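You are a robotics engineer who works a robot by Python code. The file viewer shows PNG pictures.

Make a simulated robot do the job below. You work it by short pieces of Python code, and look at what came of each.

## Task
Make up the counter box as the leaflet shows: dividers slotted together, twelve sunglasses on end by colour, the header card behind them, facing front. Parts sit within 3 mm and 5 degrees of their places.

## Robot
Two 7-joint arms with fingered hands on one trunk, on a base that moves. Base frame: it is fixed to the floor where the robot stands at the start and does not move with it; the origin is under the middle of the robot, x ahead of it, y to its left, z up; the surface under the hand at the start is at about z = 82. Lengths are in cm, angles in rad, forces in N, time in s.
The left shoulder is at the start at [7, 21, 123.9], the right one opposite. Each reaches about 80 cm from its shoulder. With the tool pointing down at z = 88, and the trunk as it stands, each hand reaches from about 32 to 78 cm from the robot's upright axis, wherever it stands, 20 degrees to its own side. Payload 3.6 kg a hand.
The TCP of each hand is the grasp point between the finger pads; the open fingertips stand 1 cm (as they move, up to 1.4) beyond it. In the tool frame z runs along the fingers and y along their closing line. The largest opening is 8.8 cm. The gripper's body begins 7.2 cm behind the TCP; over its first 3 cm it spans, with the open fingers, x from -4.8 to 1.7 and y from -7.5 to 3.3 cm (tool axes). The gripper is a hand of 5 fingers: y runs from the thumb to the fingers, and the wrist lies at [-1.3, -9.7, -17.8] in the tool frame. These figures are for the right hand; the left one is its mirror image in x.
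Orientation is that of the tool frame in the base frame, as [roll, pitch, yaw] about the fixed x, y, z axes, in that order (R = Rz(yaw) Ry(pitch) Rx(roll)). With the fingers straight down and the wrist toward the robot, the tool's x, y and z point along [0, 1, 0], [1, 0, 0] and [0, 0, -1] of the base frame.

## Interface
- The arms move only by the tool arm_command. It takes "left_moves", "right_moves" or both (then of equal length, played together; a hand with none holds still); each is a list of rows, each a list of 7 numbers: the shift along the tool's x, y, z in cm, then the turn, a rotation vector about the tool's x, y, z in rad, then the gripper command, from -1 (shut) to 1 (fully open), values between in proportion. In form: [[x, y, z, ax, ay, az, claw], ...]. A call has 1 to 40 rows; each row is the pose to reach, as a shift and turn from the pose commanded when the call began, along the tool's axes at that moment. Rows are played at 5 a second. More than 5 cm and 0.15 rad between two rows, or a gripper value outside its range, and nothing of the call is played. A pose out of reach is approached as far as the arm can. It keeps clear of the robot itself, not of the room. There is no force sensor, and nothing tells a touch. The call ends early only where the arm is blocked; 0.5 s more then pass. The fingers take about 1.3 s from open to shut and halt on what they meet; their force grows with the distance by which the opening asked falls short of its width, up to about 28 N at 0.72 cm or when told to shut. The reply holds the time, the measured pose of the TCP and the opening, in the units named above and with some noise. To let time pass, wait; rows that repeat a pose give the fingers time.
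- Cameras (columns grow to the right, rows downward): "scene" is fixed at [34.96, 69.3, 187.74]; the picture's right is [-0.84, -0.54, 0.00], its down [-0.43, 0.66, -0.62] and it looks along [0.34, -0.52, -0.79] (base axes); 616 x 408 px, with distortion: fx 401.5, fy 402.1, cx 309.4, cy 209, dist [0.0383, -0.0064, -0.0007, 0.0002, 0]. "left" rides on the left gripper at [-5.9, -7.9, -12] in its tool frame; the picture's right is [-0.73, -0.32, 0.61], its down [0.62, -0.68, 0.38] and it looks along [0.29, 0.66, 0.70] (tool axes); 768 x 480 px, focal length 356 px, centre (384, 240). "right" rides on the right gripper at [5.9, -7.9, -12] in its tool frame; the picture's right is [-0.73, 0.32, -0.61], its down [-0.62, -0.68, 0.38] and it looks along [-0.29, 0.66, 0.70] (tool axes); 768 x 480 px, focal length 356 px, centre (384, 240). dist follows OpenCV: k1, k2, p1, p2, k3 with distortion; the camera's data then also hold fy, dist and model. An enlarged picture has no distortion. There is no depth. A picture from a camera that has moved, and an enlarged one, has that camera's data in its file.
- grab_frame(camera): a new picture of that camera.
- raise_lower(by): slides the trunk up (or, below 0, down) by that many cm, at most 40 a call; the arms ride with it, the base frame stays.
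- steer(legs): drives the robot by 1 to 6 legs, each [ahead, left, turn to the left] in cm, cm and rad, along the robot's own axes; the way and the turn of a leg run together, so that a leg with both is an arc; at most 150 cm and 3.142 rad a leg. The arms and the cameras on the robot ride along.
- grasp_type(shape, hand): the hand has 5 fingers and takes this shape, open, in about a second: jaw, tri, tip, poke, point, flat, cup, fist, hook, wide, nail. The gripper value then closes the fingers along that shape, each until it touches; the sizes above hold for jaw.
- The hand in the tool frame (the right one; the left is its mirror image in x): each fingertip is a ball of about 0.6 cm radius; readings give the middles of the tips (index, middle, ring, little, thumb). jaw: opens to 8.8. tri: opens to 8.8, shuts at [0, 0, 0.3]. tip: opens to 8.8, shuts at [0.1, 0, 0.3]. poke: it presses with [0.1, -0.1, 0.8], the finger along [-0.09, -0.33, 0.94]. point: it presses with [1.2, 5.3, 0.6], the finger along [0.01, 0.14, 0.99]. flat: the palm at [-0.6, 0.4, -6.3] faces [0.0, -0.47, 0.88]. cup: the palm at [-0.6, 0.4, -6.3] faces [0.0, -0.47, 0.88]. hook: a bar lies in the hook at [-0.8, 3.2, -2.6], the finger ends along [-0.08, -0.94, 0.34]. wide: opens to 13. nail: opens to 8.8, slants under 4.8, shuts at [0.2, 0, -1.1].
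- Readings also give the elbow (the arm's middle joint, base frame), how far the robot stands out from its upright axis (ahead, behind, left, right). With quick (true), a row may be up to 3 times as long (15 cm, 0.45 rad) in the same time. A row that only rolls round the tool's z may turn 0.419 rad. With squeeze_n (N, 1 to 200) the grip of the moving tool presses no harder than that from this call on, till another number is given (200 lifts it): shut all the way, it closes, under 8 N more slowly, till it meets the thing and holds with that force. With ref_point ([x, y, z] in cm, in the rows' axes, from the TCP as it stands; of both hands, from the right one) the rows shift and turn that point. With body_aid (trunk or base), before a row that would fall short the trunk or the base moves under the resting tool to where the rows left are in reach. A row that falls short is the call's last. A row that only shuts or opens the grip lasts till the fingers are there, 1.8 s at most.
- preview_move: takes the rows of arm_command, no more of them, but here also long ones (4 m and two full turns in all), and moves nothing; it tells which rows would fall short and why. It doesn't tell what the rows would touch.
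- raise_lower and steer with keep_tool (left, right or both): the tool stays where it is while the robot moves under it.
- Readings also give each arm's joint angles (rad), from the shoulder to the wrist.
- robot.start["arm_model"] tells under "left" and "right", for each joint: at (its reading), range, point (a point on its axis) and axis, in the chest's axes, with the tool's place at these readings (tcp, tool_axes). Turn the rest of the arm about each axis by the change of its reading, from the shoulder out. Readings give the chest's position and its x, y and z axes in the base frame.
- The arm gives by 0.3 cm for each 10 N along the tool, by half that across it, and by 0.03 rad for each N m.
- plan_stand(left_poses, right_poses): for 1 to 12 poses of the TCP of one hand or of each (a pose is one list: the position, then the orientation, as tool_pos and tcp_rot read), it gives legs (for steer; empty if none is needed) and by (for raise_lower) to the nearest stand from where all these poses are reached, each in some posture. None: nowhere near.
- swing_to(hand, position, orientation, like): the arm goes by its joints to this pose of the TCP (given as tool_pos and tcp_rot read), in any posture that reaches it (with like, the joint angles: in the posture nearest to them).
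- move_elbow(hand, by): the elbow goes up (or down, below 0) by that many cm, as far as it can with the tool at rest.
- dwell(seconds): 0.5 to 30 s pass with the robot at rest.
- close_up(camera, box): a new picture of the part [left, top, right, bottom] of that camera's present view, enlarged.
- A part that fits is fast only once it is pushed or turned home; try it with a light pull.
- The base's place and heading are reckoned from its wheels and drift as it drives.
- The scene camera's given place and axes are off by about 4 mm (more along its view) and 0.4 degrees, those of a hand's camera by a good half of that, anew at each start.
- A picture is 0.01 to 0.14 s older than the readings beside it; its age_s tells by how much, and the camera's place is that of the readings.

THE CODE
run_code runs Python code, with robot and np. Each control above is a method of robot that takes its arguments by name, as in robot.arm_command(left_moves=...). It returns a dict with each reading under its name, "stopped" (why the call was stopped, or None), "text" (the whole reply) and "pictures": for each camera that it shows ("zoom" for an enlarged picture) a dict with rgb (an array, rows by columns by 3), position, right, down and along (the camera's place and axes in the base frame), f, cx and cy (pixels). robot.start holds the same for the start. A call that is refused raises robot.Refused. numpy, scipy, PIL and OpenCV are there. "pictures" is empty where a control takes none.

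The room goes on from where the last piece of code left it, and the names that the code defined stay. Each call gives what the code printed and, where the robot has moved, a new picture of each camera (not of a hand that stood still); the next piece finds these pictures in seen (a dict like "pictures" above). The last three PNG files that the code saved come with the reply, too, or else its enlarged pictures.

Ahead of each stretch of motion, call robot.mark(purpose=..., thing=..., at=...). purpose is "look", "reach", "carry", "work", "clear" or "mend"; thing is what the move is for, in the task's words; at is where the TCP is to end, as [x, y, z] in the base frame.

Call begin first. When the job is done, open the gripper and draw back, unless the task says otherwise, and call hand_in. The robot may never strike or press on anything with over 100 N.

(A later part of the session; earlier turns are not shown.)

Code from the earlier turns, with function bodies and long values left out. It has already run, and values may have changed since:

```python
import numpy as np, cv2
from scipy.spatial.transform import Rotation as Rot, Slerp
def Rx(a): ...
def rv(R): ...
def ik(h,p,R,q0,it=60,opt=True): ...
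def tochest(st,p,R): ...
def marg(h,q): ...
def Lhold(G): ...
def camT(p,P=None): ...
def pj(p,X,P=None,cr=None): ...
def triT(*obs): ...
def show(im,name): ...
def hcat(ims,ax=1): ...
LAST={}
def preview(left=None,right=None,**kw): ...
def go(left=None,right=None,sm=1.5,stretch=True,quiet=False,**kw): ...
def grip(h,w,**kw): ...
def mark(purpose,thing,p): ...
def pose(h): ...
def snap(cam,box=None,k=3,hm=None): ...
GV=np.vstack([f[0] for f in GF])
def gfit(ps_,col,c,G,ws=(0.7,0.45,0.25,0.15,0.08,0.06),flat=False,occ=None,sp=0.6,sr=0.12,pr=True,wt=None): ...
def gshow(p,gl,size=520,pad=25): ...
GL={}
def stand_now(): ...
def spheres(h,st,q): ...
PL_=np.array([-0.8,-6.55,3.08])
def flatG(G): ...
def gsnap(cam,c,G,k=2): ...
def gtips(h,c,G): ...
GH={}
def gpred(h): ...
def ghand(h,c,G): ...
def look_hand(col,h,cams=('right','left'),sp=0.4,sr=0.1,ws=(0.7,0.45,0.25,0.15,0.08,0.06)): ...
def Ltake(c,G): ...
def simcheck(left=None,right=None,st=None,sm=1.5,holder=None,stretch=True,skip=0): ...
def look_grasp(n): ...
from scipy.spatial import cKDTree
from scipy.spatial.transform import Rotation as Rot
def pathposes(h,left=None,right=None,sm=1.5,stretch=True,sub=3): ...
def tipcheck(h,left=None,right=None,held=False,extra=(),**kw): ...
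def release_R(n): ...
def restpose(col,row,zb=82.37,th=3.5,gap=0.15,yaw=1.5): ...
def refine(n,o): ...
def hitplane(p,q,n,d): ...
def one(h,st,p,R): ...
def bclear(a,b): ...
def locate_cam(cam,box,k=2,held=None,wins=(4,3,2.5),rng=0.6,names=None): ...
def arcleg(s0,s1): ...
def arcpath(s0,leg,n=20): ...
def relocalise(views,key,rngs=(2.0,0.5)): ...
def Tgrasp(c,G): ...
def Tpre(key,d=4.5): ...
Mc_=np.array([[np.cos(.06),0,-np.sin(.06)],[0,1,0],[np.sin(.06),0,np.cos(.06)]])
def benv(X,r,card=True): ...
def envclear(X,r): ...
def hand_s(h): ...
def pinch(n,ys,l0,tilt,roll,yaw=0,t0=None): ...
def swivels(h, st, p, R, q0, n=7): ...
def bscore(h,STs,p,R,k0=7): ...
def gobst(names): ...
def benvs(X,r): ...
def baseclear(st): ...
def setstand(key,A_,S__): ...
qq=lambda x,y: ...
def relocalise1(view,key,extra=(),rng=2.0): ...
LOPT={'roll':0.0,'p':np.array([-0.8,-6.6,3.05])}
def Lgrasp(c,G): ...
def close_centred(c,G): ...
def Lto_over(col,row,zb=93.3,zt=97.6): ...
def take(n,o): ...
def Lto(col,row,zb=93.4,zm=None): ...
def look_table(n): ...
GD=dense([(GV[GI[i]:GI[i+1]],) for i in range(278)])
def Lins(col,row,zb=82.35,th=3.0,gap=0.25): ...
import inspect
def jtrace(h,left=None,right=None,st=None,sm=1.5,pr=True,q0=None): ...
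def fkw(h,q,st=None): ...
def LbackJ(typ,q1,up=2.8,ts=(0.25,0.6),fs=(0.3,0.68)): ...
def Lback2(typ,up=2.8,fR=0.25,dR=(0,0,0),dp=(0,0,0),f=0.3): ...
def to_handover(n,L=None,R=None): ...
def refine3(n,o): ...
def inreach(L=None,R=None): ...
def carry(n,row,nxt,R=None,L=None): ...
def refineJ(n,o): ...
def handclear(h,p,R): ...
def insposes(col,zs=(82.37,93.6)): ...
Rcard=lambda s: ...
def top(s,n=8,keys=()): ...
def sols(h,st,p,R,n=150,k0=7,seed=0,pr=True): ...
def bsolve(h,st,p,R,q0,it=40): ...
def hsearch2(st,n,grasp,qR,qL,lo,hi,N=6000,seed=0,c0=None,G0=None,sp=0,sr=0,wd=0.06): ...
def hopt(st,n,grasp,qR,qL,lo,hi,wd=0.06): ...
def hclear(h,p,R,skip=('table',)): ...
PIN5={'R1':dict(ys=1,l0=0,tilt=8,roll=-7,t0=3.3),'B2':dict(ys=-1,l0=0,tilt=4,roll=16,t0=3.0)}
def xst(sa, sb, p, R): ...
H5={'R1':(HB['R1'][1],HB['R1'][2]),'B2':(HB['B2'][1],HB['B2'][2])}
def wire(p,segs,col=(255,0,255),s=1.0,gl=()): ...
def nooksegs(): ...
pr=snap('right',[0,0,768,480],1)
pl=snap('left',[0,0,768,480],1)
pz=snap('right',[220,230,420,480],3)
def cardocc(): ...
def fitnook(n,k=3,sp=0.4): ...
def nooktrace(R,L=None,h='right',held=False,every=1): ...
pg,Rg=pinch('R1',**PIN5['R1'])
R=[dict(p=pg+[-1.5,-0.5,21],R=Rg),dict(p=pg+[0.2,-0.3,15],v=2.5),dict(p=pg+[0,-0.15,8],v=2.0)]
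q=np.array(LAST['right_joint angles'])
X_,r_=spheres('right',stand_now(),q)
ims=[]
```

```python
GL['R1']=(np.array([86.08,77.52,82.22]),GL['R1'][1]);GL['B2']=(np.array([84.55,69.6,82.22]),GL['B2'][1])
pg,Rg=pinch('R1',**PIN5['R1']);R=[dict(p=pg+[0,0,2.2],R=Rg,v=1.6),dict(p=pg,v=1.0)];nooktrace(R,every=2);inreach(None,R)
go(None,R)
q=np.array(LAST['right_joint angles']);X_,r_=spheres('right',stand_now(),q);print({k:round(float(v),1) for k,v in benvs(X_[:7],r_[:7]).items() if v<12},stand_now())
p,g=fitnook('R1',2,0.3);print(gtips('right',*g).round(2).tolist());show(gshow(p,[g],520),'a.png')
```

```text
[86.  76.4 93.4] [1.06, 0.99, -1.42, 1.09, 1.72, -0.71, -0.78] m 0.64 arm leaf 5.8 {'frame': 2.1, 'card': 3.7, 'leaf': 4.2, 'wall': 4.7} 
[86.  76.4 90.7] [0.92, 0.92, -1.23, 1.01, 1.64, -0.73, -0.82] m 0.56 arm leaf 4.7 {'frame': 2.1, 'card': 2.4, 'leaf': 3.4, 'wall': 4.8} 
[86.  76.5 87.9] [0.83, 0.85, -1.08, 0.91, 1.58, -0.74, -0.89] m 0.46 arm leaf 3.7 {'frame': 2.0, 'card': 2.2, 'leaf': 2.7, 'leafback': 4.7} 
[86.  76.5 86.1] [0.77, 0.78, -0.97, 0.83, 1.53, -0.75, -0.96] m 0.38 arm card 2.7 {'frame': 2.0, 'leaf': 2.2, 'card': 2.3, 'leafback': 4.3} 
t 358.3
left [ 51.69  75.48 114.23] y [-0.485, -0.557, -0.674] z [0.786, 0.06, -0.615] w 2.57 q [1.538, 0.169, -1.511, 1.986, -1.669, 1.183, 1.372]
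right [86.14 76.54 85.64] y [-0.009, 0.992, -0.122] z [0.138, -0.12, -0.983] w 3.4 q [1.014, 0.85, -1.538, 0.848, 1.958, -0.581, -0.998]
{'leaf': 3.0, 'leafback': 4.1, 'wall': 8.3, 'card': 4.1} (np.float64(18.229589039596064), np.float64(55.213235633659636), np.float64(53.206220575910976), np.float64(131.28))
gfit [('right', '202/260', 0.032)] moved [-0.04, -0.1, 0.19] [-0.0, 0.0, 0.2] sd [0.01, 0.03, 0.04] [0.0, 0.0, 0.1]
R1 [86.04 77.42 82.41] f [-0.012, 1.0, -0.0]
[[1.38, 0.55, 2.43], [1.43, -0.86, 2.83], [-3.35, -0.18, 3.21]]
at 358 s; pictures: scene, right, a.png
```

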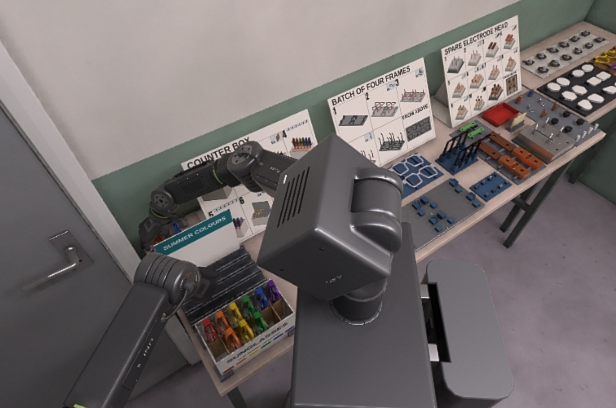

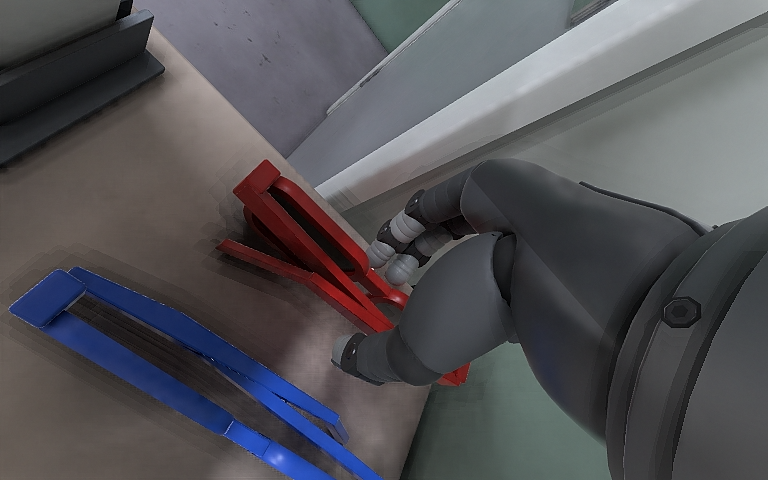

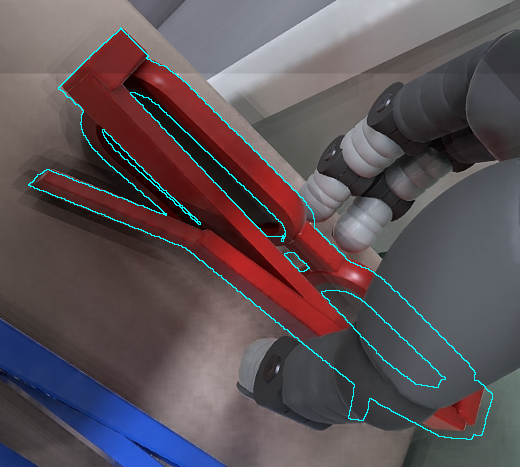

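```python
GL['R1']=g;grip('right',0,squeeze_n=8);ims=look_grasp('R1');show(hcat(ims),'a.png');print(LAST['right_width'])
```

```text
t 360.0
left [ 51.68  75.47 114.22] y [-0.485, -0.557, -0.674] z [0.786, 0.06, -0.615] w 2.57 q [1.538, 0.171, -1.511, 1.986, -1.669, 1.183, 1.372]
right [86.14 76.54 85.63] y [-0.009, 0.992, -0.122] z [0.138, -0.12, -0.983] w 1.61 q [1.014, 0.85, -1.538, 0.848, 1.957, -0.579, -0.998]
gfit [('right', '198/260', 0.027)] moved [0.01, -0.3, 0.2] [-3.2, -1.7, 1.0] sd [0.01, 0.03, 0.05] [0.3, 0.5, 0.4]
tips in glasses frame [[0.72, 0.63, 2.46], [0.83, -0.83, 2.67], [-2.28, -0.12, 2.93]]
1.61
at 360 s; pictures: scene, right, a.png
```

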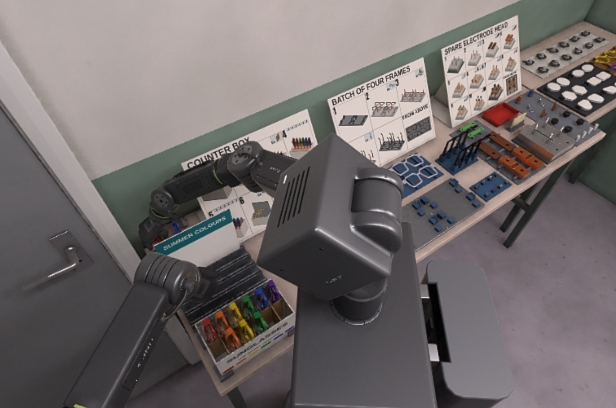

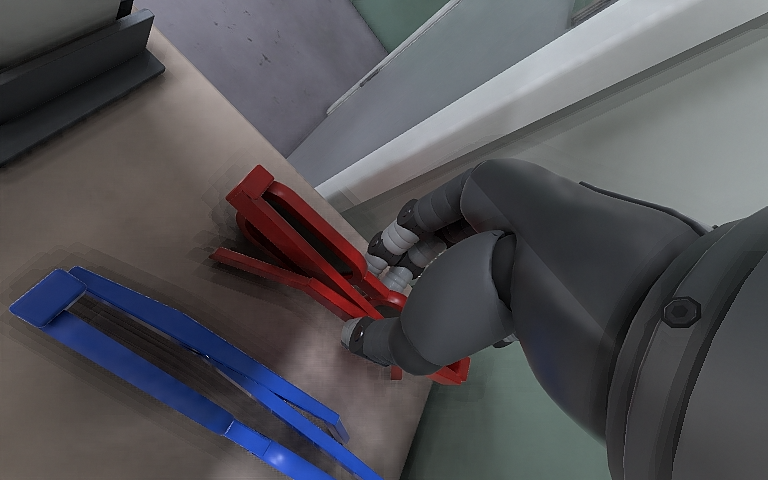

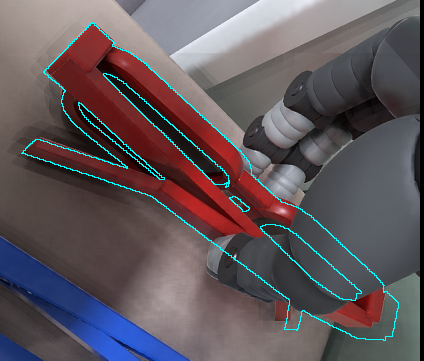

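```python
S5=np.array(stand_now())
pL_,RL_=pose('left');Gh=RL_@(Lhold(np.eye(3))@Rx(-LOPT['roll'])).T;ch=pL_+4.5*RL_[:,2]-Gh@LOPT['p'];H5['R1']=(ch,Gh);print(ch.round(1))
tH=ghand('right',ch,Gh);p0,R0=pose('right');print(tH['p'].round(1),'angle',np.degrees(np.linalg.norm(rv(tH['R']@R0.T))).round(0),rv(tH['R']@R0.T).round(2))
so=sols('right',S5,tH['p'],tH['R'])
qa=np.array(ik('right',*tochest(S5,np.array([80,74,109.]),R0),np.array([1.36,1.32,-1.46,1.79,1.49,-0.95,-0.24]),it=30)[0]);print(qa.round(2))
```

```text
[ 59.4  78.7 106. ]
[ 60.7  76.5 107.8] angle 170.0 [ 0.8  -1.32  2.53]
   [1.71, 1.32, -2.07, 1.94, -0.81, 0.94, -0.52] m 0.47 env 15.5 elbow [ 69.  39. 131.]
   [1.74, 1.32, -2.1, 1.94, 2.34, -0.94, 2.62] m 0.38 env 15.6 elbow [ 69.  39. 132.]
   [1.24, 1.35, -1.53, 1.94, -0.94, 1.03, -0.43] m 0.38 env 14.9 elbow [ 68.  38. 128.]
   [-0.84, 2.15, 0.23, 1.94, -0.22, 0.73, -1.0] m 0.32 env 17.4 elbow [ 68.  45. 141.]
   [1.3, 1.35, -1.59, 1.94, 2.22, -1.02, 2.71] m 0.30 env 15.0 elbow [ 68.  38. 129.]
   [0.79, 1.31, -1.01, 1.94, -1.05, 1.13, -0.35] m 0.28 env 14.3 elbow [ 67.  37. 125.]
   [0.81, 1.31, -1.03, 1.94, 2.1, -1.13, 2.79] m 0.22 env 14.4 elbow [ 67.  37. 125.]
   [-0.97, 1.97, 0.49, 1.94, 2.61, -0.81, 2.4] m 0.18 env 16.6 elbow [ 69.  41. 137.]
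   [-0.8, 2.54, -0.09, 1.94, -2.67, -0.79, 1.56] m 0.03 env 18.0 elbow [ 65.  53. 147.]
[ 1.29  1.3  -1.34  1.69  1.53 -1.01 -0.33]
at 360 s; pictures: none, as the robot has not moved
```

```python
def jway(h,qa,qb,pa,pb,Rb,n=5,bulge=(0,0,0),st=None,**kw):
    # orientation as on the straight joint path, position on a straight line with a bulge
    w=[]
    for k in range(1,n):
        t_=k/n;w.append(dict(p=np.array(pa)+(np.array(pb)-pa)*t_+np.array(bulge)*np.sin(np.pi*t_),R=fkw(h,qa+(qb-qa)*t_,st)[1],**kw))
    return w+[dict(p=np.array(pb),R=Rb,**kw)]
qa=np.array([1.45,1.32,-1.55,1.72,1.6,-0.95,-0.33]);pa=np.array([79.,74,110.]);qa=ik('right',*tochest(S5,pa,R0),qa,it=20,opt=False)[0]
lift=[dict(p=p0+[0,-0.1,5],v=2.0),dict(p=p0+[0,-0.4,19],v=3.2),dict(p=[84,75.3,108.5]),dict(p=pa)]
cands={}
for nm,qb in(('short',so[0][0]),('long',so[1][0])):
    print(nm)
    for t_ in np.linspace(0,1,6): p,R_1=fkw('right',qa+(qb-qa)*t_);print('   ',p.round(0),R_1[:,2].round(2),R_1[:,1].round(2))
    R=lift+jway('right',qa,qb,pa,tH['p'],tH['R'],bulge=(0,-4,4));cands[nm]=R;nooktrace(R,held=True,every=2);simcheck(None,R,holder='right');preview(None,R)
```

```text
short
    [ 79.  74. 110.] [ 0.14 -0.12 -0.98] [-0.01  0.99 -0.12]
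    [ 85.  79. 113.] [ 0.62  0.15 -0.77] [-0.19  0.98  0.04]
    [ 84.  84. 118.] [ 0.78  0.51 -0.36] [-0.55  0.84 -0.  ]
    [ 76.  86. 120.] [ 0.53  0.85 -0.04] [-0.82  0.5  -0.27]
    [ 66.  84. 116.] [ 0.01  1.   -0.01] [-0.8  0.  -0.6]
    [ 61.  77. 108.] [-0.44  0.85 -0.3 ] [-0.43 -0.49 -0.76]
[86.1 76.5 86.3] [0.95, 0.85, -1.37, 0.85, 1.82, -0.64, -0.96] m 0.40 arm leaf 3.1 {'frame': 2.0, 'leaf': 2.3, 'card': 2.5, 'leafback': 4.4} held wall 1.9
[86.1 76.4 90.2] [0.92, 0.92, -1.21, 1.01, 1.62, -0.74, -0.81] m 0.56 arm leaf 4.4 {'frame': 2.0, 'card': 2.4, 'leaf': 3.2, 'wall': 4.7} held wall 1.9
[86.1 76.3 96.1] [0.95, 1.01, -1.13, 1.17, 1.53, -0.86, -0.69] m 0.56 arm leaf 6.9 {'frame': 2.2, 'wall': 4.7, 'leaf': 5.6, 'card': 5.7} held wall 1.9
[ 86.1  76.2 102.4] [1.06, 1.09, -1.13, 1.28, 1.53, -0.98, -0.61] m 0.44 arm wall 7.9 {'frame': 2.3, 'wall': 4.7, 'door': 7.1, 'leaf': 8.9} held wall 1.9
[ 83.   75.1 108.4] [1.18, 1.22, -1.19, 1.53, 1.53, -1.05, -0.44] m 0.36 arm wall 10.4 {'frame': 3.4, 'wall': 7.8, 'door': 8.3, 'card': 11.6} held card 4.8
[ 78.3  73.6 110.4] [1.17, 1.37, -1.21, 1.86, 1.39, -0.97, -0.26] m 0.44 arm wall 15.7 {'frame': 6.0, 'card': 10.2, 'door': 10.9, 'wall': 13.7} held card 4.2
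[ 76.7  72.8 111.2] [1.06, 1.5, -1.16, 2.1, 1.1, -0.8, -0.16] m 0.42 arm wall 19.9 {'frame': 8.9, 'card': 10.4, 'door': 13.4, 'wall': 16.4} held card 4.0
[ 75.1  72.1 112. ] [0.91, 1.61, -1.13, 2.27, 0.69, -0.64, 0.02] m 0.24 arm card 20.1 {'card': 10.8, 'frame': 11.5, 'door': 15.8, 'leaf': 19.0} held card 3.9
[ 73.5  71.7 112.4] [0.81, 1.69, -1.17, 2.36, 0.21, -0.48, 0.23] m 0.16 arm card 19.7 {'card': 11.1, 'frame': 14.0, 'door': 18.1, 'pairs': 18.9} held card 3.9
[ 72.   71.3 112.8] [0.83, 1.75, -1.33, 2.39, -0.44, -0.39, 0.57] m 0.12 arm card 19.1 {'card': 10.7, 'frame': 16.4, 'pairs': 17.2, 'box': 19.8} held card 4.0
[ 70.5  71.4 112.8] [0.89, 1.77, -1.47, 2.36, -1.12, -0.32, 0.96] m 0.15 arm card 18.1 {'card': 8.5, 'pairs': 17.1, 'frame': 18.3, 'box': 19.2} held card 4.1
[ 69.   71.6 112.6] [0.76, 1.77, -1.4, 2.3, -1.83, -0.35, 1.42] m 0.22 arm card 17.1 {'card': 6.4, 'leaf': 17.7, 'leafback': 17.7, 'pairs': 18.1} held card 4.3
[ 67.5  72.  112.2] [0.42, 1.77, -1.1, 2.22, -2.27, -0.45, 1.65] m 0.29 arm card 16.1 {'card': 5.0, 'leaf': 15.5, 'leafback': 15.5, 'pairs': 16.8} held card 4.4
[ 66.   72.8 111.5] [-0.13, 1.82, -0.59, 2.14, -2.51, -0.56, 1.73] m 0.35 arm card 15.3 {'card': 5.0, 'leaf': 13.7, 'leafback': 13.7, 'pairs': 15.7} held card 4.3
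[ 64.5  73.6 110.7] [-0.57, 2.08, -0.29, 2.08, -2.4, -0.74, 1.52] m 0.44 arm card 15.4 {'card': 6.2, 'leaf': 12.7, 'leafback': 12.7, 'pairs': 14.5} held card 4.6
[ 63.1  74.7 109.6] [-0.69, 2.26, -0.19, 2.02, -2.48, -0.78, 1.5] m 0.30 arm card 16.3 {'card': 7.8, 'leaf': 12.7, 'leafback': 13.1, 'pairs': 13.1} held card 5.0
[ 61.6  75.8 108.5] [-0.77, 2.43, -0.13, 1.97, -2.59, -0.79, 1.53] m 0.13 arm card 17.8 {'card': 9.2, 'pairs': 11.9, 'frame': 14.2, 'leaf': 14.4} held card 5.6
[ 60.7  76.5 107.8] [-0.8, 2.57, -0.11, 1.94, -2.62, -0.8, 1.51] m 0.00 arm frame 18.0 {'card': 9.6, 'pairs': 11.3, 'frame': 11.9, 'box': 13.9} held card 6.1
sim min [Lmarg Lenv Rmarg Renv self g-hand g-env] [ 0.23 16.38  0.    1.98  9.86  3.54  0.  ] at [ 0  0 34  0 34 34  0] of 35
35 rows; every row is in reach
right fingertips at the last pose, as now bent (base frame): [[84.3, 47.5, 106.2], [83.1, 47.6, 107.1], [83.6, 43.2, 111.0], [82.9, 42.8, 111.7], [85.4, 48.3, 109.0]]
long
    [ 79.  74. 110.] [ 0.14 -0.12 -0.98] [-0.01  0.99 -0.12]
    [ 73.  75. 109.] [-0.36 -0.07 -0.93] [ 0.38  0.9  -0.21]
    [ 68.  76. 109.] [-0.72  0.12 -0.69] [ 0.6   0.61 -0.52]
    [ 65.  77. 109.] [-0.82  0.4  -0.4 ] [ 0.5   0.19 -0.85]
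    [ 63.  77. 109.] [-0.69  0.68 -0.24] [ 0.1  -0.23 -0.97]
    [ 61.  77. 108.] [-0.44  0.85 -0.3 ] [-0.43 -0.49 -0.76]
[86.1 76.5 86.3] [0.95, 0.85, -1.37, 0.85, 1.82, -0.64, -0.96] m 0.40 arm leaf 3.1 {'frame': 2.0, 'leaf': 2.3, 'card': 2.5, 'leafback': 4.4} held wall 1.9
[86.1 76.4 90.2] [0.92, 0.92, -1.21, 1.01, 1.62, -0.74, -0.81] m 0.56 arm leaf 4.4 {'frame': 2.0, 'card': 2.4, 'leaf': 3.2, 'wall': 4.7} held wall 1.9
[86.1 76.3 96.2] [0.96, 1.02, -1.13, 1.18, 1.53, -0.86, -0.69] m 0.55 arm leaf 7.0 {'frame': 2.2, 'wall': 4.7, 'leaf': 5.7, 'card': 5.8} held wall 1.9
[ 86.1  76.2 102.6] [1.06, 1.09, -1.13, 1.29, 1.53, -0.98, -0.61] m 0.43 arm wall 7.9 {'frame': 2.3, 'wall': 4.7, 'door': 7.1, 'leaf': 9.1} held wall 1.9
[ 82.7  75.  108.6] [1.18, 1.22, -1.19, 1.54, 1.53, -1.05, -0.43] m 0.36 arm wall 10.6 {'frame': 3.5, 'wall': 8.1, 'door': 8.4, 'card': 11.5} held card 4.7
[ 78.2  73.6 110.4] [1.24, 1.32, -1.24, 1.73, 1.54, -1.08, -0.19] m 0.34 arm wall 13.5 {'frame': 5.5, 'card': 10.4, 'door': 10.5, 'wall': 11.5} held card 5.2
[ 76.7  72.9 111.2] [1.28, 1.34, -1.27, 1.73, 1.64, -1.11, 0.01] m 0.30 arm wall 13.1 {'frame': 7.0, 'card': 10.6, 'wall': 11.0, 'door': 11.9} held card 6.3
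[ 75.2  72.2 111.9] [1.29, 1.38, -1.29, 1.74, 1.74, -1.13, 0.21] m 0.28 arm wall 12.9 {'frame': 8.2, 'wall': 10.6, 'card': 10.7, 'door': 13.1} held card 6.3
[ 73.8  71.7 112.3] [1.3, 1.39, -1.31, 1.74, 1.81, -1.16, 0.44] m 0.25 arm wall 12.8 {'frame': 9.2, 'card': 10.2, 'wall': 10.5, 'door': 14.1} held card 5.1
[ 72.3  71.4 112.8] [1.3, 1.42, -1.31, 1.76, 1.88, -1.18, 0.66] m 0.24 arm wall 12.9 {'card': 9.6, 'frame': 10.5, 'wall': 10.6, 'leaf': 13.9} held card 4.8
[ 70.8  71.3 112.8] [1.27, 1.44, -1.31, 1.78, 1.93, -1.19, 0.89] m 0.23 arm wall 13.2 {'card': 8.6, 'wall': 10.9, 'frame': 11.7, 'leaf': 14.1} held card 5.8
[ 69.4  71.5 112.6] [1.23, 1.45, -1.3, 1.8, 1.98, -1.19, 1.14] m 0.22 arm wall 13.7 {'card': 7.6, 'wall': 11.5, 'frame': 12.5, 'leaf': 14.9} held card 7.4
[ 67.9  71.8 112.4] [1.18, 1.46, -1.28, 1.84, 2.03, -1.18, 1.38] m 0.23 arm wall 14.4 {'card': 6.9, 'frame': 11.9, 'wall': 12.3, 'leaf': 16.1} held card 9.5
[ 66.5  72.5 111.7] [1.14, 1.45, -1.27, 1.87, 2.06, -1.17, 1.65] m 0.24 arm wall 15.1 {'card': 6.6, 'frame': 11.1, 'wall': 13.2, 'door': 15.9} held card 10.3
[ 65.1  73.3 111. ] [1.1, 1.44, -1.26, 1.89, 2.09, -1.15, 1.91] m 0.26 arm wall 16.0 {'card': 7.1, 'frame': 10.8, 'wall': 14.3, 'door': 15.7} held card 8.7
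[ 63.7  74.2 110.1] [1.07, 1.42, -1.27, 1.92, 2.11, -1.13, 2.18] m 0.28 arm wall 16.9 {'card': 7.2, 'frame': 10.8, 'wall': 15.5, 'pairs': 15.5} held card 6.8
[ 62.3  75.3 109. ] [1.07, 1.38, -1.29, 1.93, 2.13, -1.11, 2.45] m 0.30 arm card 15.9 {'card': 8.2, 'frame': 11.0, 'pairs': 13.4, 'box': 15.6} held card 5.6
[ 60.9  76.3 108. ] [1.09, 1.35, -1.34, 1.94, 2.16, -1.07, 2.69] m 0.31 arm card 14.9 {'card': 9.4, 'pairs': 11.6, 'frame': 11.7, 'box': 14.2} held card 6.0
sim min [Lmarg Lenv Rmarg Renv self g-hand g-env] [ 0.23 16.38  0.22  1.98  9.85  3.54  0.  ] at [ 0  0 21  0 35 35  0] of 36
36 rows; every row is in reach
right fingertips at the last pose, as now bent (base frame): [[84.3, 47.5, 106.2], [83.1, 47.6, 107.1], [83.6, 43.2, 111.0], [82.9, 42.8, 111.7], [85.4, 48.3, 109.0]]
at 360 s; pictures: scene
```

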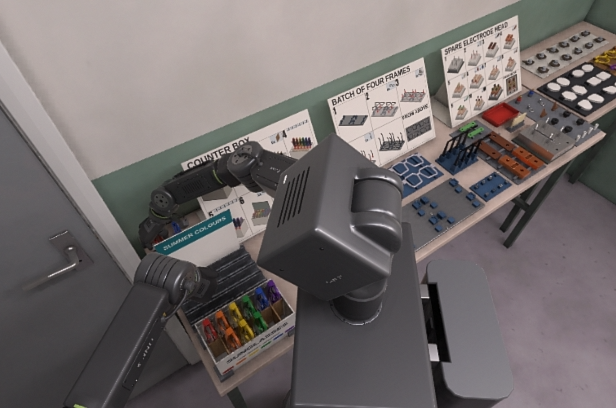

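```python
R=[dict(p=p0+[-0.1,-0.1,5],v=2.0),dict(p=p0+[-0.2,-0.4,19],v=3.2),dict(p=[84,75.3,108.5]),dict(p=pa)]+jway('right',qa,so[1][0],pa,tH['p'],tH['R'],bulge=(0,-1.5,2.5))
s=simcheck(None,R,holder='right');assert s[:,5].min()>3 and s[:,3].min()>1.8;inreach(None,R)
mark('carry','red sunglasses to the hand-over',tH['p']);go(None,R)
o,P_=look_hand('R','right');print('L-R',(o['left'][0]-o['right'][0]).round(2),'off plan',(o['right'][0]-ch).round(2),np.degrees(rv(o['right'][1]@Gh.T)).round(1))
```

```text
sim min [Lmarg Lenv Rmarg Renv self g-hand g-env] [ 0.23 16.38  0.26  1.98  9.85  3.54  0.  ] at [ 0  0 21  0 35 35  0] of 36
t 367.7
left [ 51.68  75.47 114.22] y [-0.484, -0.555, -0.676] z [0.787, 0.062, -0.614] w 2.57 q [1.524, 0.171, -1.527, 1.984, -1.688, 1.171, 1.37]
right [ 60.36  76.37 108.01] y [-0.418, -0.49, -0.765] z [-0.441, 0.846, -0.3] w 1.6 q [1.37, 1.349, -1.693, 1.958, 2.22, -0.984, 2.69]
gfit [('right', '187/260', 0.031)] moved [-0.16, 0.15, -0.24] [-1.9, -3.2, -1.8] sd [0.03, 0.02, 0.03] [0.2, 0.4, 0.2]
gfit [('left', '161/260', 0.038)] moved [-0.26, 0.46, -0.19] [0.7, 3.1, 0.5] sd [0.05, 0.02, 0.05] [0.4, 0.1, 0.2]
L-R [-0.37  0.47 -0.1 ] off plan [-0.32 -0.03 -0.16] [-1.8 -3.7 -1.7]
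at 368 s; pictures: scene, right, a.png
```

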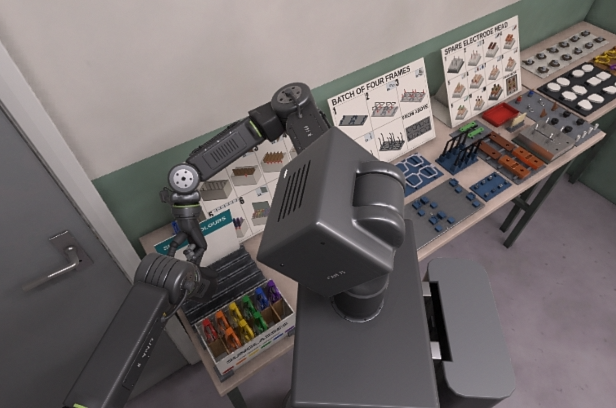

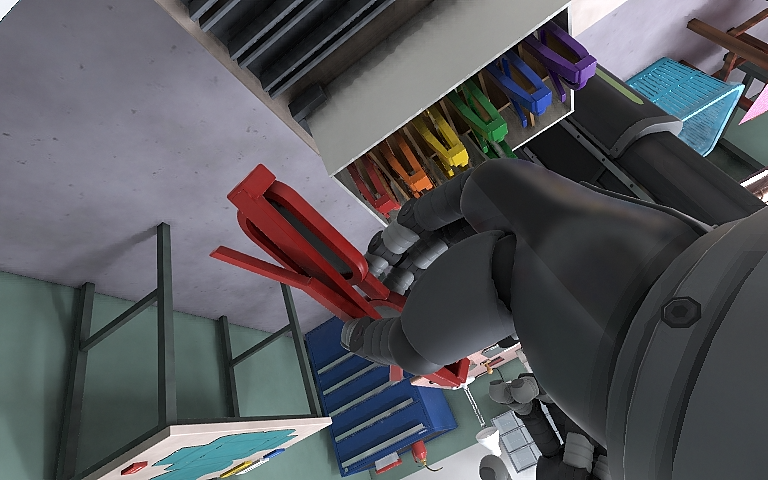

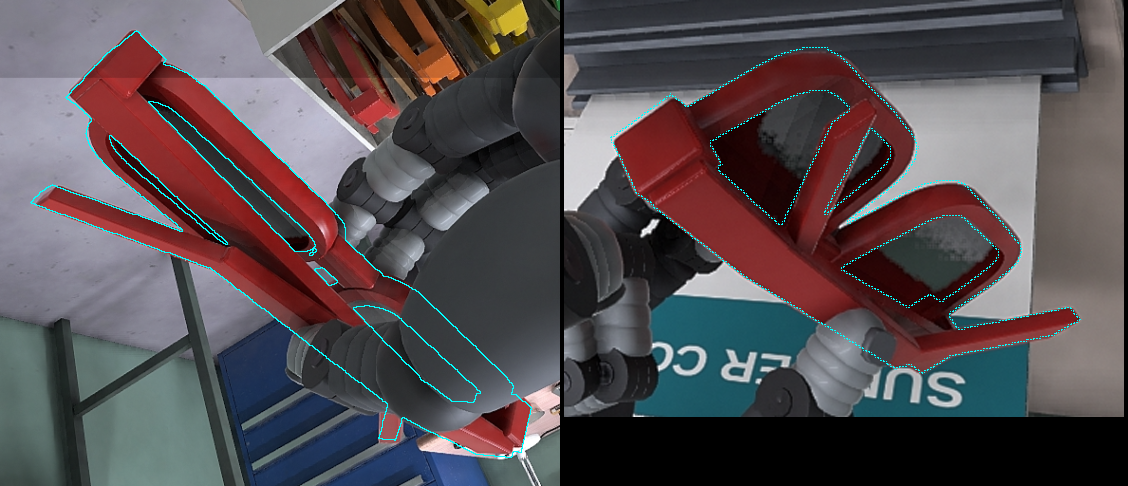

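```python
im=refine('R1',o);L=Ltake(*o['left']);inreach(L);take('R1',o);print(gtips('left',*gpred('left')).round(2).tolist())
```

```text
gfit [('left', '176/260', 0.037)] moved [-0.04, 0.03, 0.06] [-0.4, 0.0, 0.1] sd [0.05, 0.02, 0.05] [0.4, 0.1, 0.3]
top end: left [ 54.53  76.44 111.17] right [ 54.62  76.03 111.01]
gfit [('left', '144/260', 0.038)] moved [0.1, -0.12, -0.16] [-0.4, 2.3, -0.7] sd [0.05, 0.03, 0.05] [0.4, 0.1, 0.3]
off [ 0.15 -0.17  0.23]
w 1.32
[[0.64, -6.78, 2.27], [0.58, -6.79, 3.63], [-1.7, -6.62, 2.9]]
at 371 s; pictures: scene, left, 1250_zoom.png, 1253_zoom.png
```

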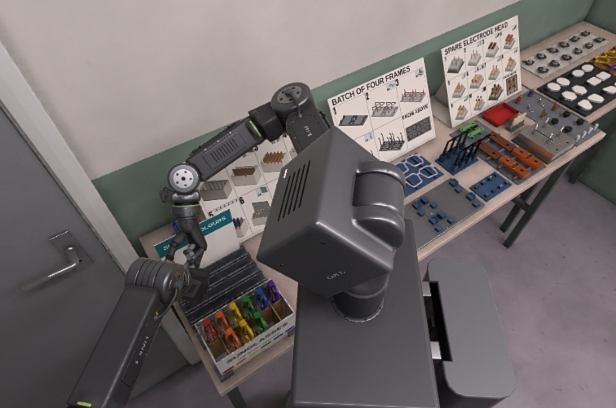

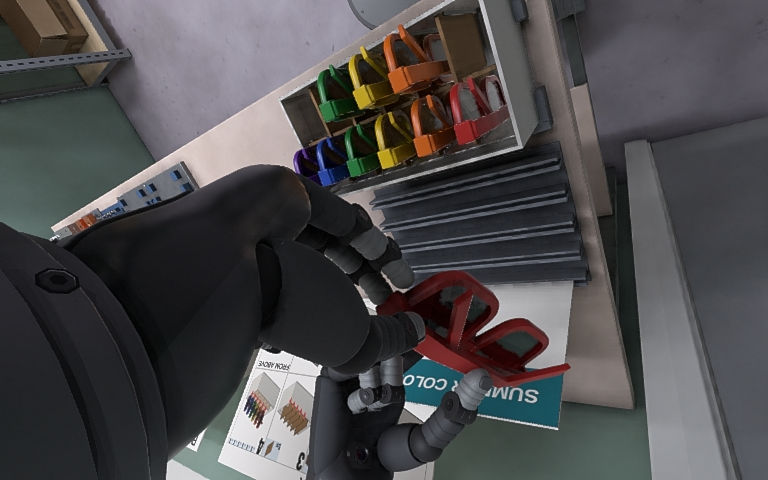

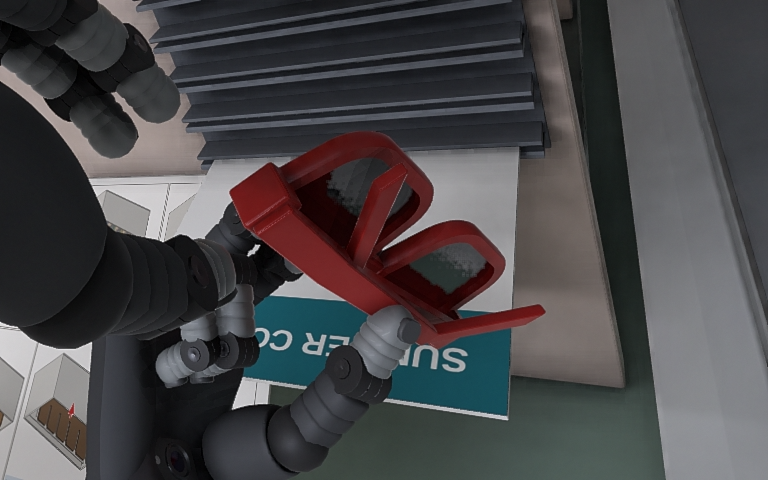

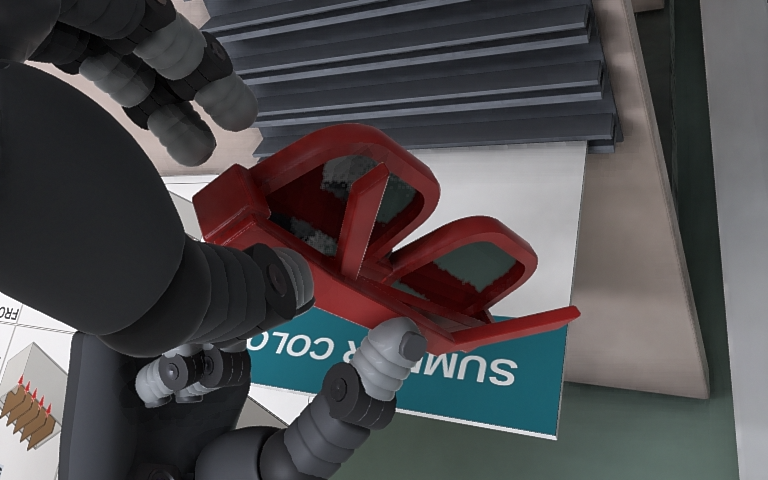

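```python
c,G=gpred('left');tp=c+G@PL_
def around(cam,X,r=3.0,k=5):
    p=snap(cam,None,1) if False else None
    f=robot.grab_frame(camera=cam);p=snap(cam,[0,0,768,480] if cam!='scene' else [0,0,616,408],1);q=pj(p,np.array([X,X+np.array([0,0,r]),X+np.array([r,0,0]),X+np.array([0,r,0])]));rr=max(20,np.linalg.norm(q[1:]-q[0],axis=1).max())
    W,H=(768,480) if cam!='scene' else (616,408);b=[int(max(0,q[0,0]-rr)),int(max(0,q[0,1]-rr)),int(min(W,q[0,0]+rr)),int(min(H,q[0,1]+rr))]
    return snap(cam,b,k)
pl=gsnap('left',c,G,2);pl['hm']='shut';c1,G1,_=gfit([pl],'R',c,G,sp=0.25,sr=0.03,ws=(0.3,0.2,0.15,0.1,0.08,0.06));print(gtips('left',c1,G1).round(2).tolist(),LAST['left_fingertips'])
ims=[around(cam,tp,3.0,k) for cam,k in(('right',5),('left',3),('scene',6))]
show(hcat([cv2.resize(p['rgb'],None,fx=500/p['rgb'].shape[0],fy=500/p['rgb'].shape[0],interpolation=cv2.INTER_CUBIC) for p in ims]),'a.png')
```

```text
gfit [('left', '135/260', 0.035)] moved [-0.04, 0.02, 0.03] [-0.2, -0.8, 0.2] sd [0.05, 0.03, 0.05] [0.4, 0.1, 0.3]
[[0.57, -6.76, 2.33], [0.52, -6.76, 3.69], [-1.76, -6.57, 2.97]] [[-0.67, 1.29, 0.26], [0.69, 1.24, 0.26], [2.1, -0.55, -4.9], [2.96, -0.66, -5.34], [-0.03, -1.05, 0.24]]
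at 371 s; pictures: none, as the robot has not moved
```

View /tmp/a.png

```text
The path /tmp/a.png does not exist. Please provide a valid path.
```

```python
print([p['rgb'].shape for p in ims])
show(hcat([cv2.resize(p['rgb'],None,fx=420/max(p['rgb'].shape[:2]),fy=420/max(p['rgb'].shape[:2]),interpolation=cv2.INTER_CUBIC) for p in ims]),'a.png')
```

```text
[(680, 768, 3), (480, 768, 3), (411, 616, 3)]
at 371 s; pictures: a.png
```

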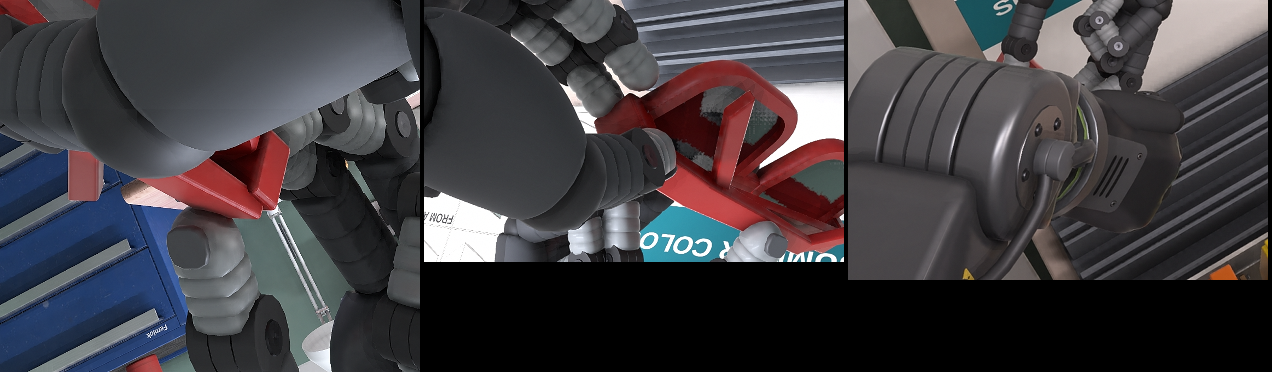

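```python
o=release_R('R1');print(LAST['left_fingertips'])
```

```text
gfit [('left', '148/260', 0.035)] moved [-0.17, -0.37, -0.33] [-4.7, 2.9, -1.0] sd [0.05, 0.03, 0.05] [0.4, 0.1, 0.4]
gfit [('right', '193/260', 0.035)] moved [0.22, -0.4, 0.26] [0.2, -1.6, 0.2] sd [0.04, 0.02, 0.04] [0.3, 0.5, 0.3]
tips [[0.59, -6.59, 2.19], [0.61, -6.66, 3.75], [-1.73, -6.66, 2.93]] w 1.12
[[-0.7, 1.24, 0.36], [0.86, 1.18, 0.27], [2.1, -0.36, -5.48], [3.08, -0.45, -5.86], [-0.07, -1.12, 0.28]]
at 373 s; pictures: scene, right, a.png
```

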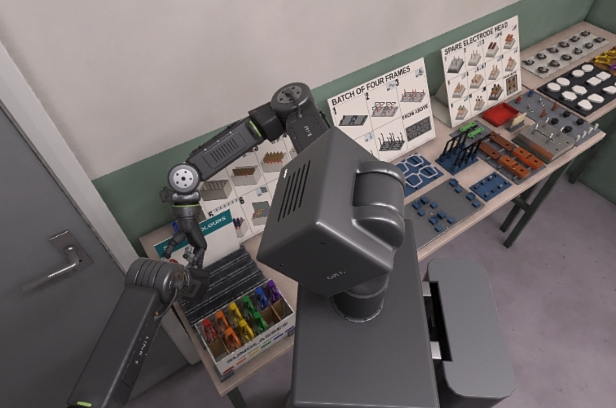

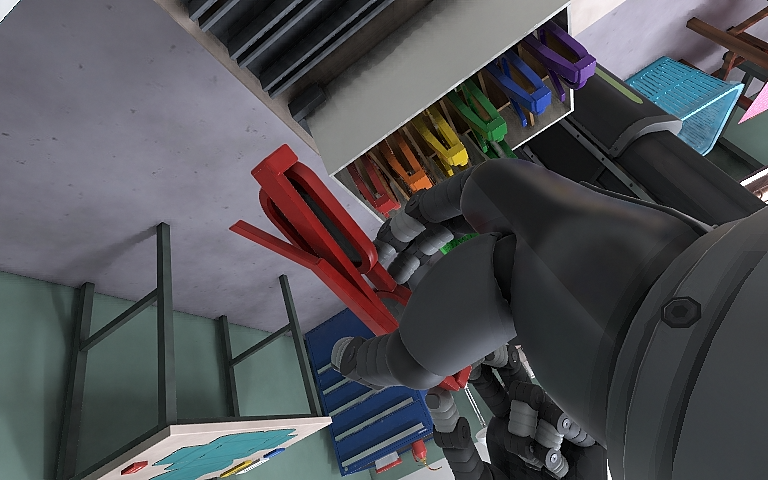

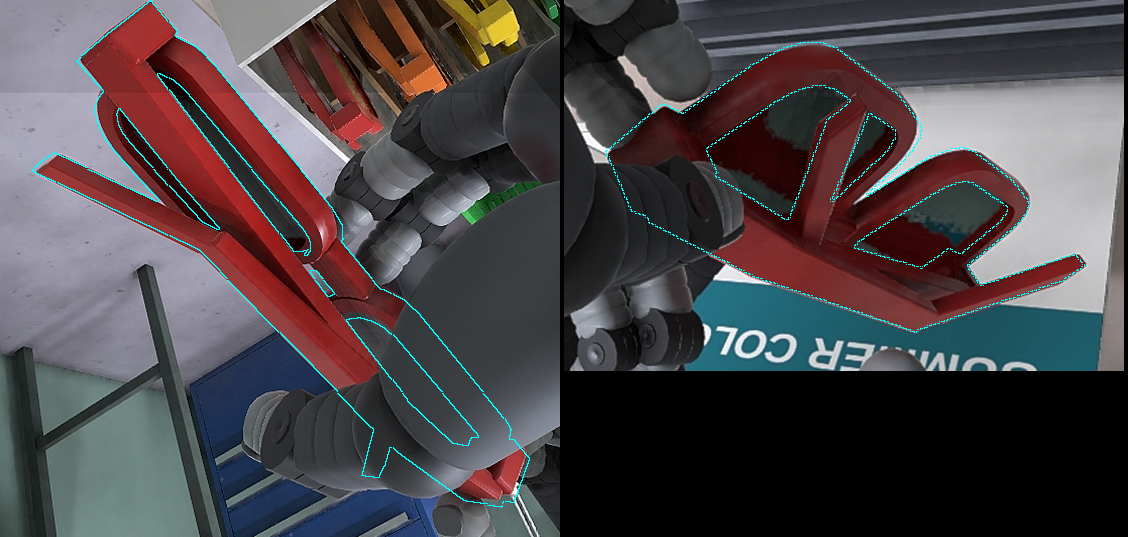

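```python
print(gtips('right',*o['right']).round(2).tolist(),LAST['right_fingertips'],LAST['right_width'])
c,G=o['right'];p,R_1=pose('right');T_=(np.array(LAST['right_fingertips'])@R_1.T+p-c)@G;print((cKDTree(GD).query(T_)[0]-0.6).round(2))
c,G=o['left'];p,R_1=pose('left');print('tool axes in glasses frame\n',(G.T@R_1).round(2),'\n planned',(Lhold(np.eye(3))@Rx(-LOPT['roll'])).round(2))
```

```text
[[0.92, 0.66, 2.46], [1.17, -0.74, 2.78], [-3.8, -0.43, 3.38]] [[0.67, 2.35, 0.38], [-0.78, 2.44, 0.26], [-2.04, -0.65, -4.66], [-3.04, -0.7, -5.21], [-0.03, -2.52, 0.19]] 3.67
[0.32 0.58 3.44 4.11 1.05]
tool axes in glasses frame
 [[ 0.05  1.   -0.  ]
 [ 0.01 -0.    1.  ]
 [ 1.   -0.05 -0.01]] 
 planned [[ 0.    0.99  0.12]
 [ 0.   -0.12  0.99]
 [ 1.    0.    0.  ]]
at 373 s; pictures: none, as the robot has not moved
```

```python
def Lto5(col,zb=93.6,zt=97.7,wait=1.2):
    c0,G0=gpred('left');c1,G1=restpose(col,'front',zb,th=2.0,gap=0.15);Gm=Slerp([0,1],Rot.from_matrix([G0,G1]))(0.7).as_matrix();dz=zt-zb
    cm=c0+0.55*(c1-c0);cm[2]=c1[2]+dz+1.0
    return [dict(wait=wait),dict(**ghand('left',cm,Gm)),dict(**ghand('left',c1+[-0.3,0.1,dz-0.6],G1),v=3.0),dict(**ghand('left',c1+[0,0.05,0],G1),v=1.6)]
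L=Lto5('R')
pg,Rg=pinch('B2',**PIN5['B2']);p0,R0=pose('right');print(pg)
R=[dict(p=p0-4.5*R0[:,2],v=2.6),dict(p=[73,71,111],R=Slerp([0,1],Rot.from_matrix([R0,Rg]))(0.65).as_matrix()),dict(p=pg+[-1.5,0,21],R=Rg),dict(p=pg+[0,0,15],v=2.5),dict(p=pg+[0,0,8],v=2.0)]
nooktrace(R,L,every=1);Qs=jtrace('left',L,R,pr=False);print(Qs[-1].round(2));s=simcheck(L,R,holder='left');t_=tipcheck('left',L,R,held=True);print(t_[::3,1].round(1));preview(L,R)
```

```text
[84.53 70.6  85.51]
[ 60.8  75.6 108.3] [1.3, 1.37, -1.61, 1.96, 2.21, -1.01, 2.69] m 0.31 arm card 15.6 {'card': 9.9, 'pairs': 11.7, 'frame': 12.6, 'box': 14.4} 
[ 61.8  73.8 109. ] [1.24, 1.43, -1.53, 1.96, 2.23, -1.06, 2.66] m 0.35 arm card 16.2 {'card': 9.8, 'pairs': 12.9, 'frame': 13.8, 'leaf': 15.1} 
[ 63.3  72.5 109.5] [1.23, 1.45, -1.48, 1.95, 2.18, -1.14, 2.69] m 0.27 arm card 17.4 {'card': 9.3, 'frame': 14.2, 'pairs': 14.4, 'leaf': 14.5} 
[ 65.2  72.1 109.8] [1.28, 1.43, -1.46, 1.93, 2.08, -1.24, 2.79] m 0.17 arm wall 16.8 {'card': 9.0, 'frame': 13.5, 'wall': 14.0, 'leaf': 14.9} 
[ 67.1  71.9 110.1] [1.34, 1.39, -1.47, 1.89, 1.99, -1.35, 2.88] m 0.06 arm wall 16.4 {'card': 8.4, 'frame': 12.5, 'wall': 13.0, 'leaf': 15.6} 
[ 69.   71.6 110.4] [1.47, 1.35, -1.56, 1.86, 1.91, -1.41, 2.94] m 0.00 arm wall 16.0 {'card': 7.8, 'frame': 11.5, 'wall': 12.0, 'door': 16.5} 
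[ 71.   71.3 110.7] [1.69, 1.29, -1.78, 1.81, 1.87, -1.41, 2.97] m 0.00 arm wall 15.6 {'card': 7.6, 'frame': 10.5, 'wall': 11.2, 'door': 15.4} 
[ 73.2  71.  110.6] [1.93, 1.21, -2.06, 1.76, 1.85, -1.41, 2.98] m 0.00 arm wall 15.2 {'card': 7.6, 'frame': 9.4, 'wall': 10.2, 'door': 14.2} 
[ 76.2  70.9 109.6] [2.03, 1.09, -2.27, 1.65, 1.84, -1.41, 2.95] m 0.00 arm frame 13.3 {'card': 7.1, 'frame': 7.7, 'wall': 8.4, 'door': 12.6} 
[ 79.6  70.7 108. ] [2.01, 0.98, -2.36, 1.53, 1.81, -1.41, 2.92] m 0.00 arm frame 10.9 {'frame': 5.4, 'wall': 6.3, 'card': 7.5, 'door': 10.3} 
[ 82.4  70.6 106.4] [1.94, 0.9, -2.38, 1.4, 1.77, -1.41, 2.9] m 0.00 arm frame 8.9 {'frame': 3.6, 'wall': 4.5, 'leaf': 7.7, 'card': 7.7} 
[ 83.6  70.6 104.2] [1.84, 0.89, -2.32, 1.33, 1.72, -1.41, 2.89] m 0.00 arm frame 8.2 {'frame': 3.0, 'wall': 3.6, 'leaf': 6.1, 'card': 7.2} 
[ 84.2  70.6 101.9] [1.73, 0.89, -2.23, 1.27, 1.67, -1.41, 2.87] m 0.00 arm frame 8.0 {'frame': 2.9, 'wall': 3.0, 'leaf': 4.8, 'leafback': 6.7} 
[84.5 70.6 99.8] [1.63, 0.89, -2.14, 1.22, 1.62, -1.41, 2.86] m 0.00 arm frame 7.9 {'wall': 2.7, 'frame': 2.9, 'leaf': 4.1, 'leafback': 6.1} 
[84.5 70.6 97.8] [1.54, 0.88, -2.06, 1.18, 1.57, -1.41, 2.86] m 0.00 arm frame 7.9 {'wall': 2.7, 'frame': 2.9, 'leaf': 3.6, 'leafback': 5.8} 
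[84.5 70.6 95.9] [1.46, 0.87, -1.98, 1.14, 1.53, -1.41, 2.85] m 0.00 arm frame 7.8 {'wall': 2.7, 'frame': 2.9, 'leaf': 3.4, 'card': 5.5} 
[84.5 70.6 94.2] [1.39, 0.85, -1.93, 1.1, 1.5, -1.4, 2.84] m 0.01 arm frame 7.8 {'wall': 2.7, 'frame': 2.9, 'leaf': 3.2, 'leafback': 5.5} 
[84.5 70.6 93.5] [1.35, 0.85, -1.89, 1.08, 1.47, -1.41, 2.83] m 0.01 arm frame 7.8 {'wall': 2.7, 'frame': 2.9, 'leaf': 3.1, 'leafback': 5.4} 
[ 1.67  0.18 -1.9   1.74 -0.87  0.94  1.85]
sim min [Lmarg Lenv Rmarg Renv self g-hand g-env] [ 0.42 12.56  0.    2.65  6.04  0.37  1.05] at [10 17  5 14  0  0 17] of 18
left tips/held vs standing pairs: min [10.37  0.88] at [54 54] of 55 start [13.1  11.64]
[11.6 11.6 11.6 11.1 10.1  9.2  8.1  6.9  5.8  4.8  4.1  3.4  2.2  1.8  2.2  1.9  1.1  0.9  0.9]
18 rows; every row is in reach
left fingertips at the last pose, as now bent (base frame): [[69.0, 52.0, 107.2], [70.4, 51.4, 107.2], [72.1, 52.5, 113.1], [73.0, 52.2, 113.5], [70.5, 53.8, 107.2]]
right fingertips at the last pose, as now bent (base frame): [[104.6, 31.1, 92.3], [103.2, 31.7, 92.3], [102.3, 33.7, 97.8], [101.4, 34.0, 98.3], [105.7, 35.7, 93.8]]
at 373 s; pictures: scene
```

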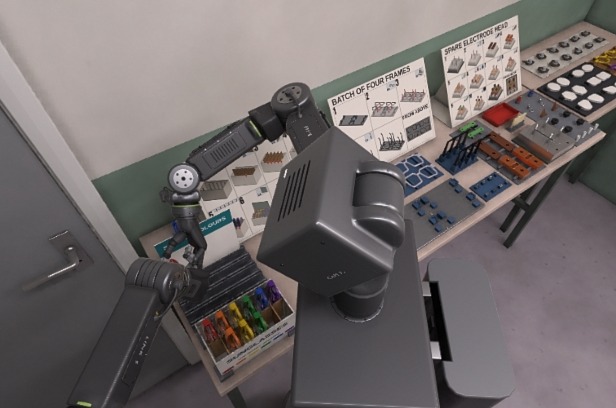

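```python
def RB2(roll,tilt=4): return pinch('B2',-1,0,tilt,roll)[1]
R=[dict(p=p0+0.3*R0[:,1]-1.5*R0[:,2],v=1.5),dict(p=p0+0.3*R0[:,1]-4.5*R0[:,2],v=2.6),dict(p=[73,71.5,110],R=Slerp([0,1],Rot.from_matrix([R0,RB2(42,0)]))(0.7).as_matrix()),dict(p=pg+[-2.0,0.5,20.5],R=RB2(40,0)),dict(p=pg+[-0.4,0.5,14.5],R=RB2(33,1),v=2.5),dict(p=pg+[-0.1,0.3,7.5],R=RB2(25,3),v=2.0)]
nooktrace(R+[dict(p=pg+[0,0,2.2],R=RB2(17)),dict(p=pg,R=Rg,v=1.0)],L);s=simcheck(L,R,holder='left');preview(L,R)
```

```text
[ 60.6  75.9 108.1] [1.3, 1.36, -1.61, 1.96, 2.21, -1.0, 2.69] m 0.31 arm card 15.5 {'card': 9.9, 'pairs': 11.5, 'frame': 12.5, 'box': 14.2} 
[ 61.2  74.4 108.5] [1.24, 1.41, -1.54, 1.97, 2.22, -1.04, 2.67] m 0.33 arm card 15.8 {'card': 9.7, 'pairs': 12.1, 'frame': 13.5, 'box': 14.8} 
[ 62.6  72.8 109. ] [1.2, 1.46, -1.48, 1.97, 2.21, -1.09, 2.66] m 0.32 arm card 16.6 {'card': 9.4, 'pairs': 13.5, 'frame': 14.4, 'leaf': 14.5} 
[ 65.   72.2 109.4] [1.21, 1.46, -1.43, 1.95, 2.11, -1.15, 2.72] m 0.26 arm wall 17.1 {'card': 8.4, 'leaf': 14.2, 'wall': 14.2, 'frame': 14.3} 
[ 67.6  72.  109.6] [1.25, 1.45, -1.41, 1.92, 1.98, -1.22, 2.81] m 0.19 arm wall 16.5 {'card': 7.4, 'wall': 12.8, 'frame': 13.8, 'leaf': 14.5} 
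[ 70.3  71.7 109.8] [1.3, 1.42, -1.41, 1.9, 1.86, -1.29, 2.87] m 0.12 arm wall 16.0 {'card': 6.1, 'wall': 11.5, 'frame': 13.4, 'leaf': 15.2} 
[ 73.2  71.5 109.6] [1.34, 1.39, -1.43, 1.85, 1.75, -1.35, 2.9] m 0.06 arm wall 15.3 {'card': 5.4, 'wall': 10.0, 'frame': 12.9, 'leaf': 15.2} 
[ 76.7  71.3 108.4] [1.38, 1.34, -1.48, 1.75, 1.66, -1.38, 2.88] m 0.04 arm wall 13.7 {'card': 5.0, 'wall': 7.7, 'leaf': 12.1, 'frame': 12.3} 
[ 80.4  71.2 106.8] [1.4, 1.28, -1.54, 1.63, 1.58, -1.38, 2.84] m 0.03 arm wall 11.9 {'wall': 5.2, 'card': 6.3, 'leaf': 8.7, 'leafback': 9.6} 
[ 82.7  71.1 104.9] [1.41, 1.23, -1.6, 1.53, 1.53, -1.37, 2.81] m 0.05 arm wall 10.7 {'wall': 3.6, 'leaf': 6.3, 'card': 6.6, 'leafback': 7.4} 
[ 83.5  71.1 102.6] [1.4, 1.18, -1.65, 1.46, 1.52, -1.35, 2.8] m 0.07 arm wall 10.2 {'wall': 3.0, 'leaf': 4.9, 'card': 6.1, 'leafback': 6.3} 
[ 84.   71.1 100.3] [1.39, 1.12, -1.7, 1.39, 1.51, -1.33, 2.8] m 0.08 arm wall 9.8 {'wall': 2.5, 'leaf': 3.8, 'leafback': 5.5, 'card': 5.9} 
[84.2 71.  98.2] [1.38, 1.08, -1.74, 1.33, 1.5, -1.31, 2.8] m 0.10 arm wall 9.8 {'wall': 2.4, 'leaf': 3.2, 'leafback': 5.1, 'card': 5.8} 
[84.3 71.  96.3] [1.36, 1.03, -1.77, 1.28, 1.49, -1.3, 2.81] m 0.12 arm wall 9.9 {'wall': 2.5, 'leaf': 2.8, 'leafback': 4.9, 'card': 5.5} 
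[84.4 70.9 94.3] [1.33, 0.98, -1.8, 1.22, 1.48, -1.29, 2.82] m 0.13 arm leaf 9.5 {'wall': 2.5, 'leaf': 2.5, 'leafback': 4.8, 'card': 5.6} 
[84.5 70.8 91.6] [1.28, 0.9, -1.81, 1.11, 1.47, -1.28, 2.81] m 0.13 arm card 8.1 {'leaf': 2.6, 'wall': 2.6, 'leafback': 4.9, 'frame': 5.0} 
[84.5 70.6 88.3] [1.21, 0.79, -1.82, 0.95, 1.45, -1.29, 2.79] m 0.12 arm card 5.2 {'wall': 2.6, 'leaf': 2.9, 'frame': 3.6, 'card': 4.5} 
[84.5 70.6 86.7] [1.17, 0.73, -1.8, 0.85, 1.44, -1.3, 2.76] m 0.12 arm card 3.7 {'wall': 2.7, 'leaf': 3.1, 'frame': 3.1, 'card': 4.1} 
[84.5 70.6 85.9] [1.14, 0.7, -1.77, 0.8, 1.43, -1.29, 2.74] m 0.12 arm card 3.0 {'wall': 2.7, 'frame': 2.9, 'leaf': 3.1, 'card': 3.8} 
[84.5 70.6 85.5] [1.12, 0.69, -1.75, 0.78, 1.41, -1.3, 2.73] m 0.12 arm card 2.7 {'wall': 2.7, 'frame': 2.9, 'leaf': 3.1} 
sim min [Lmarg Lenv Rmarg Renv self g-hand g-env] [ 0.42 12.56  0.03  2.43  5.89  0.45  1.05] at [ 9 16  8 12  0  0 16] of 17
17 rows; every row is in reach
left fingertips at the last pose, as now bent (base frame): [[69.0, 52.0, 107.2], [70.4, 51.4, 107.2], [72.1, 52.5, 113.1], [73.0, 52.2, 113.5], [70.5, 53.8, 107.2]]
right fingertips at the last pose, as now bent (base frame): [[104.7, 31.6, 91.4], [103.3, 32.1, 91.5], [102.1, 33.3, 97.2], [101.2, 33.6, 97.6], [105.7, 35.9, 93.6]]
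at 373 s; pictures: scene
```

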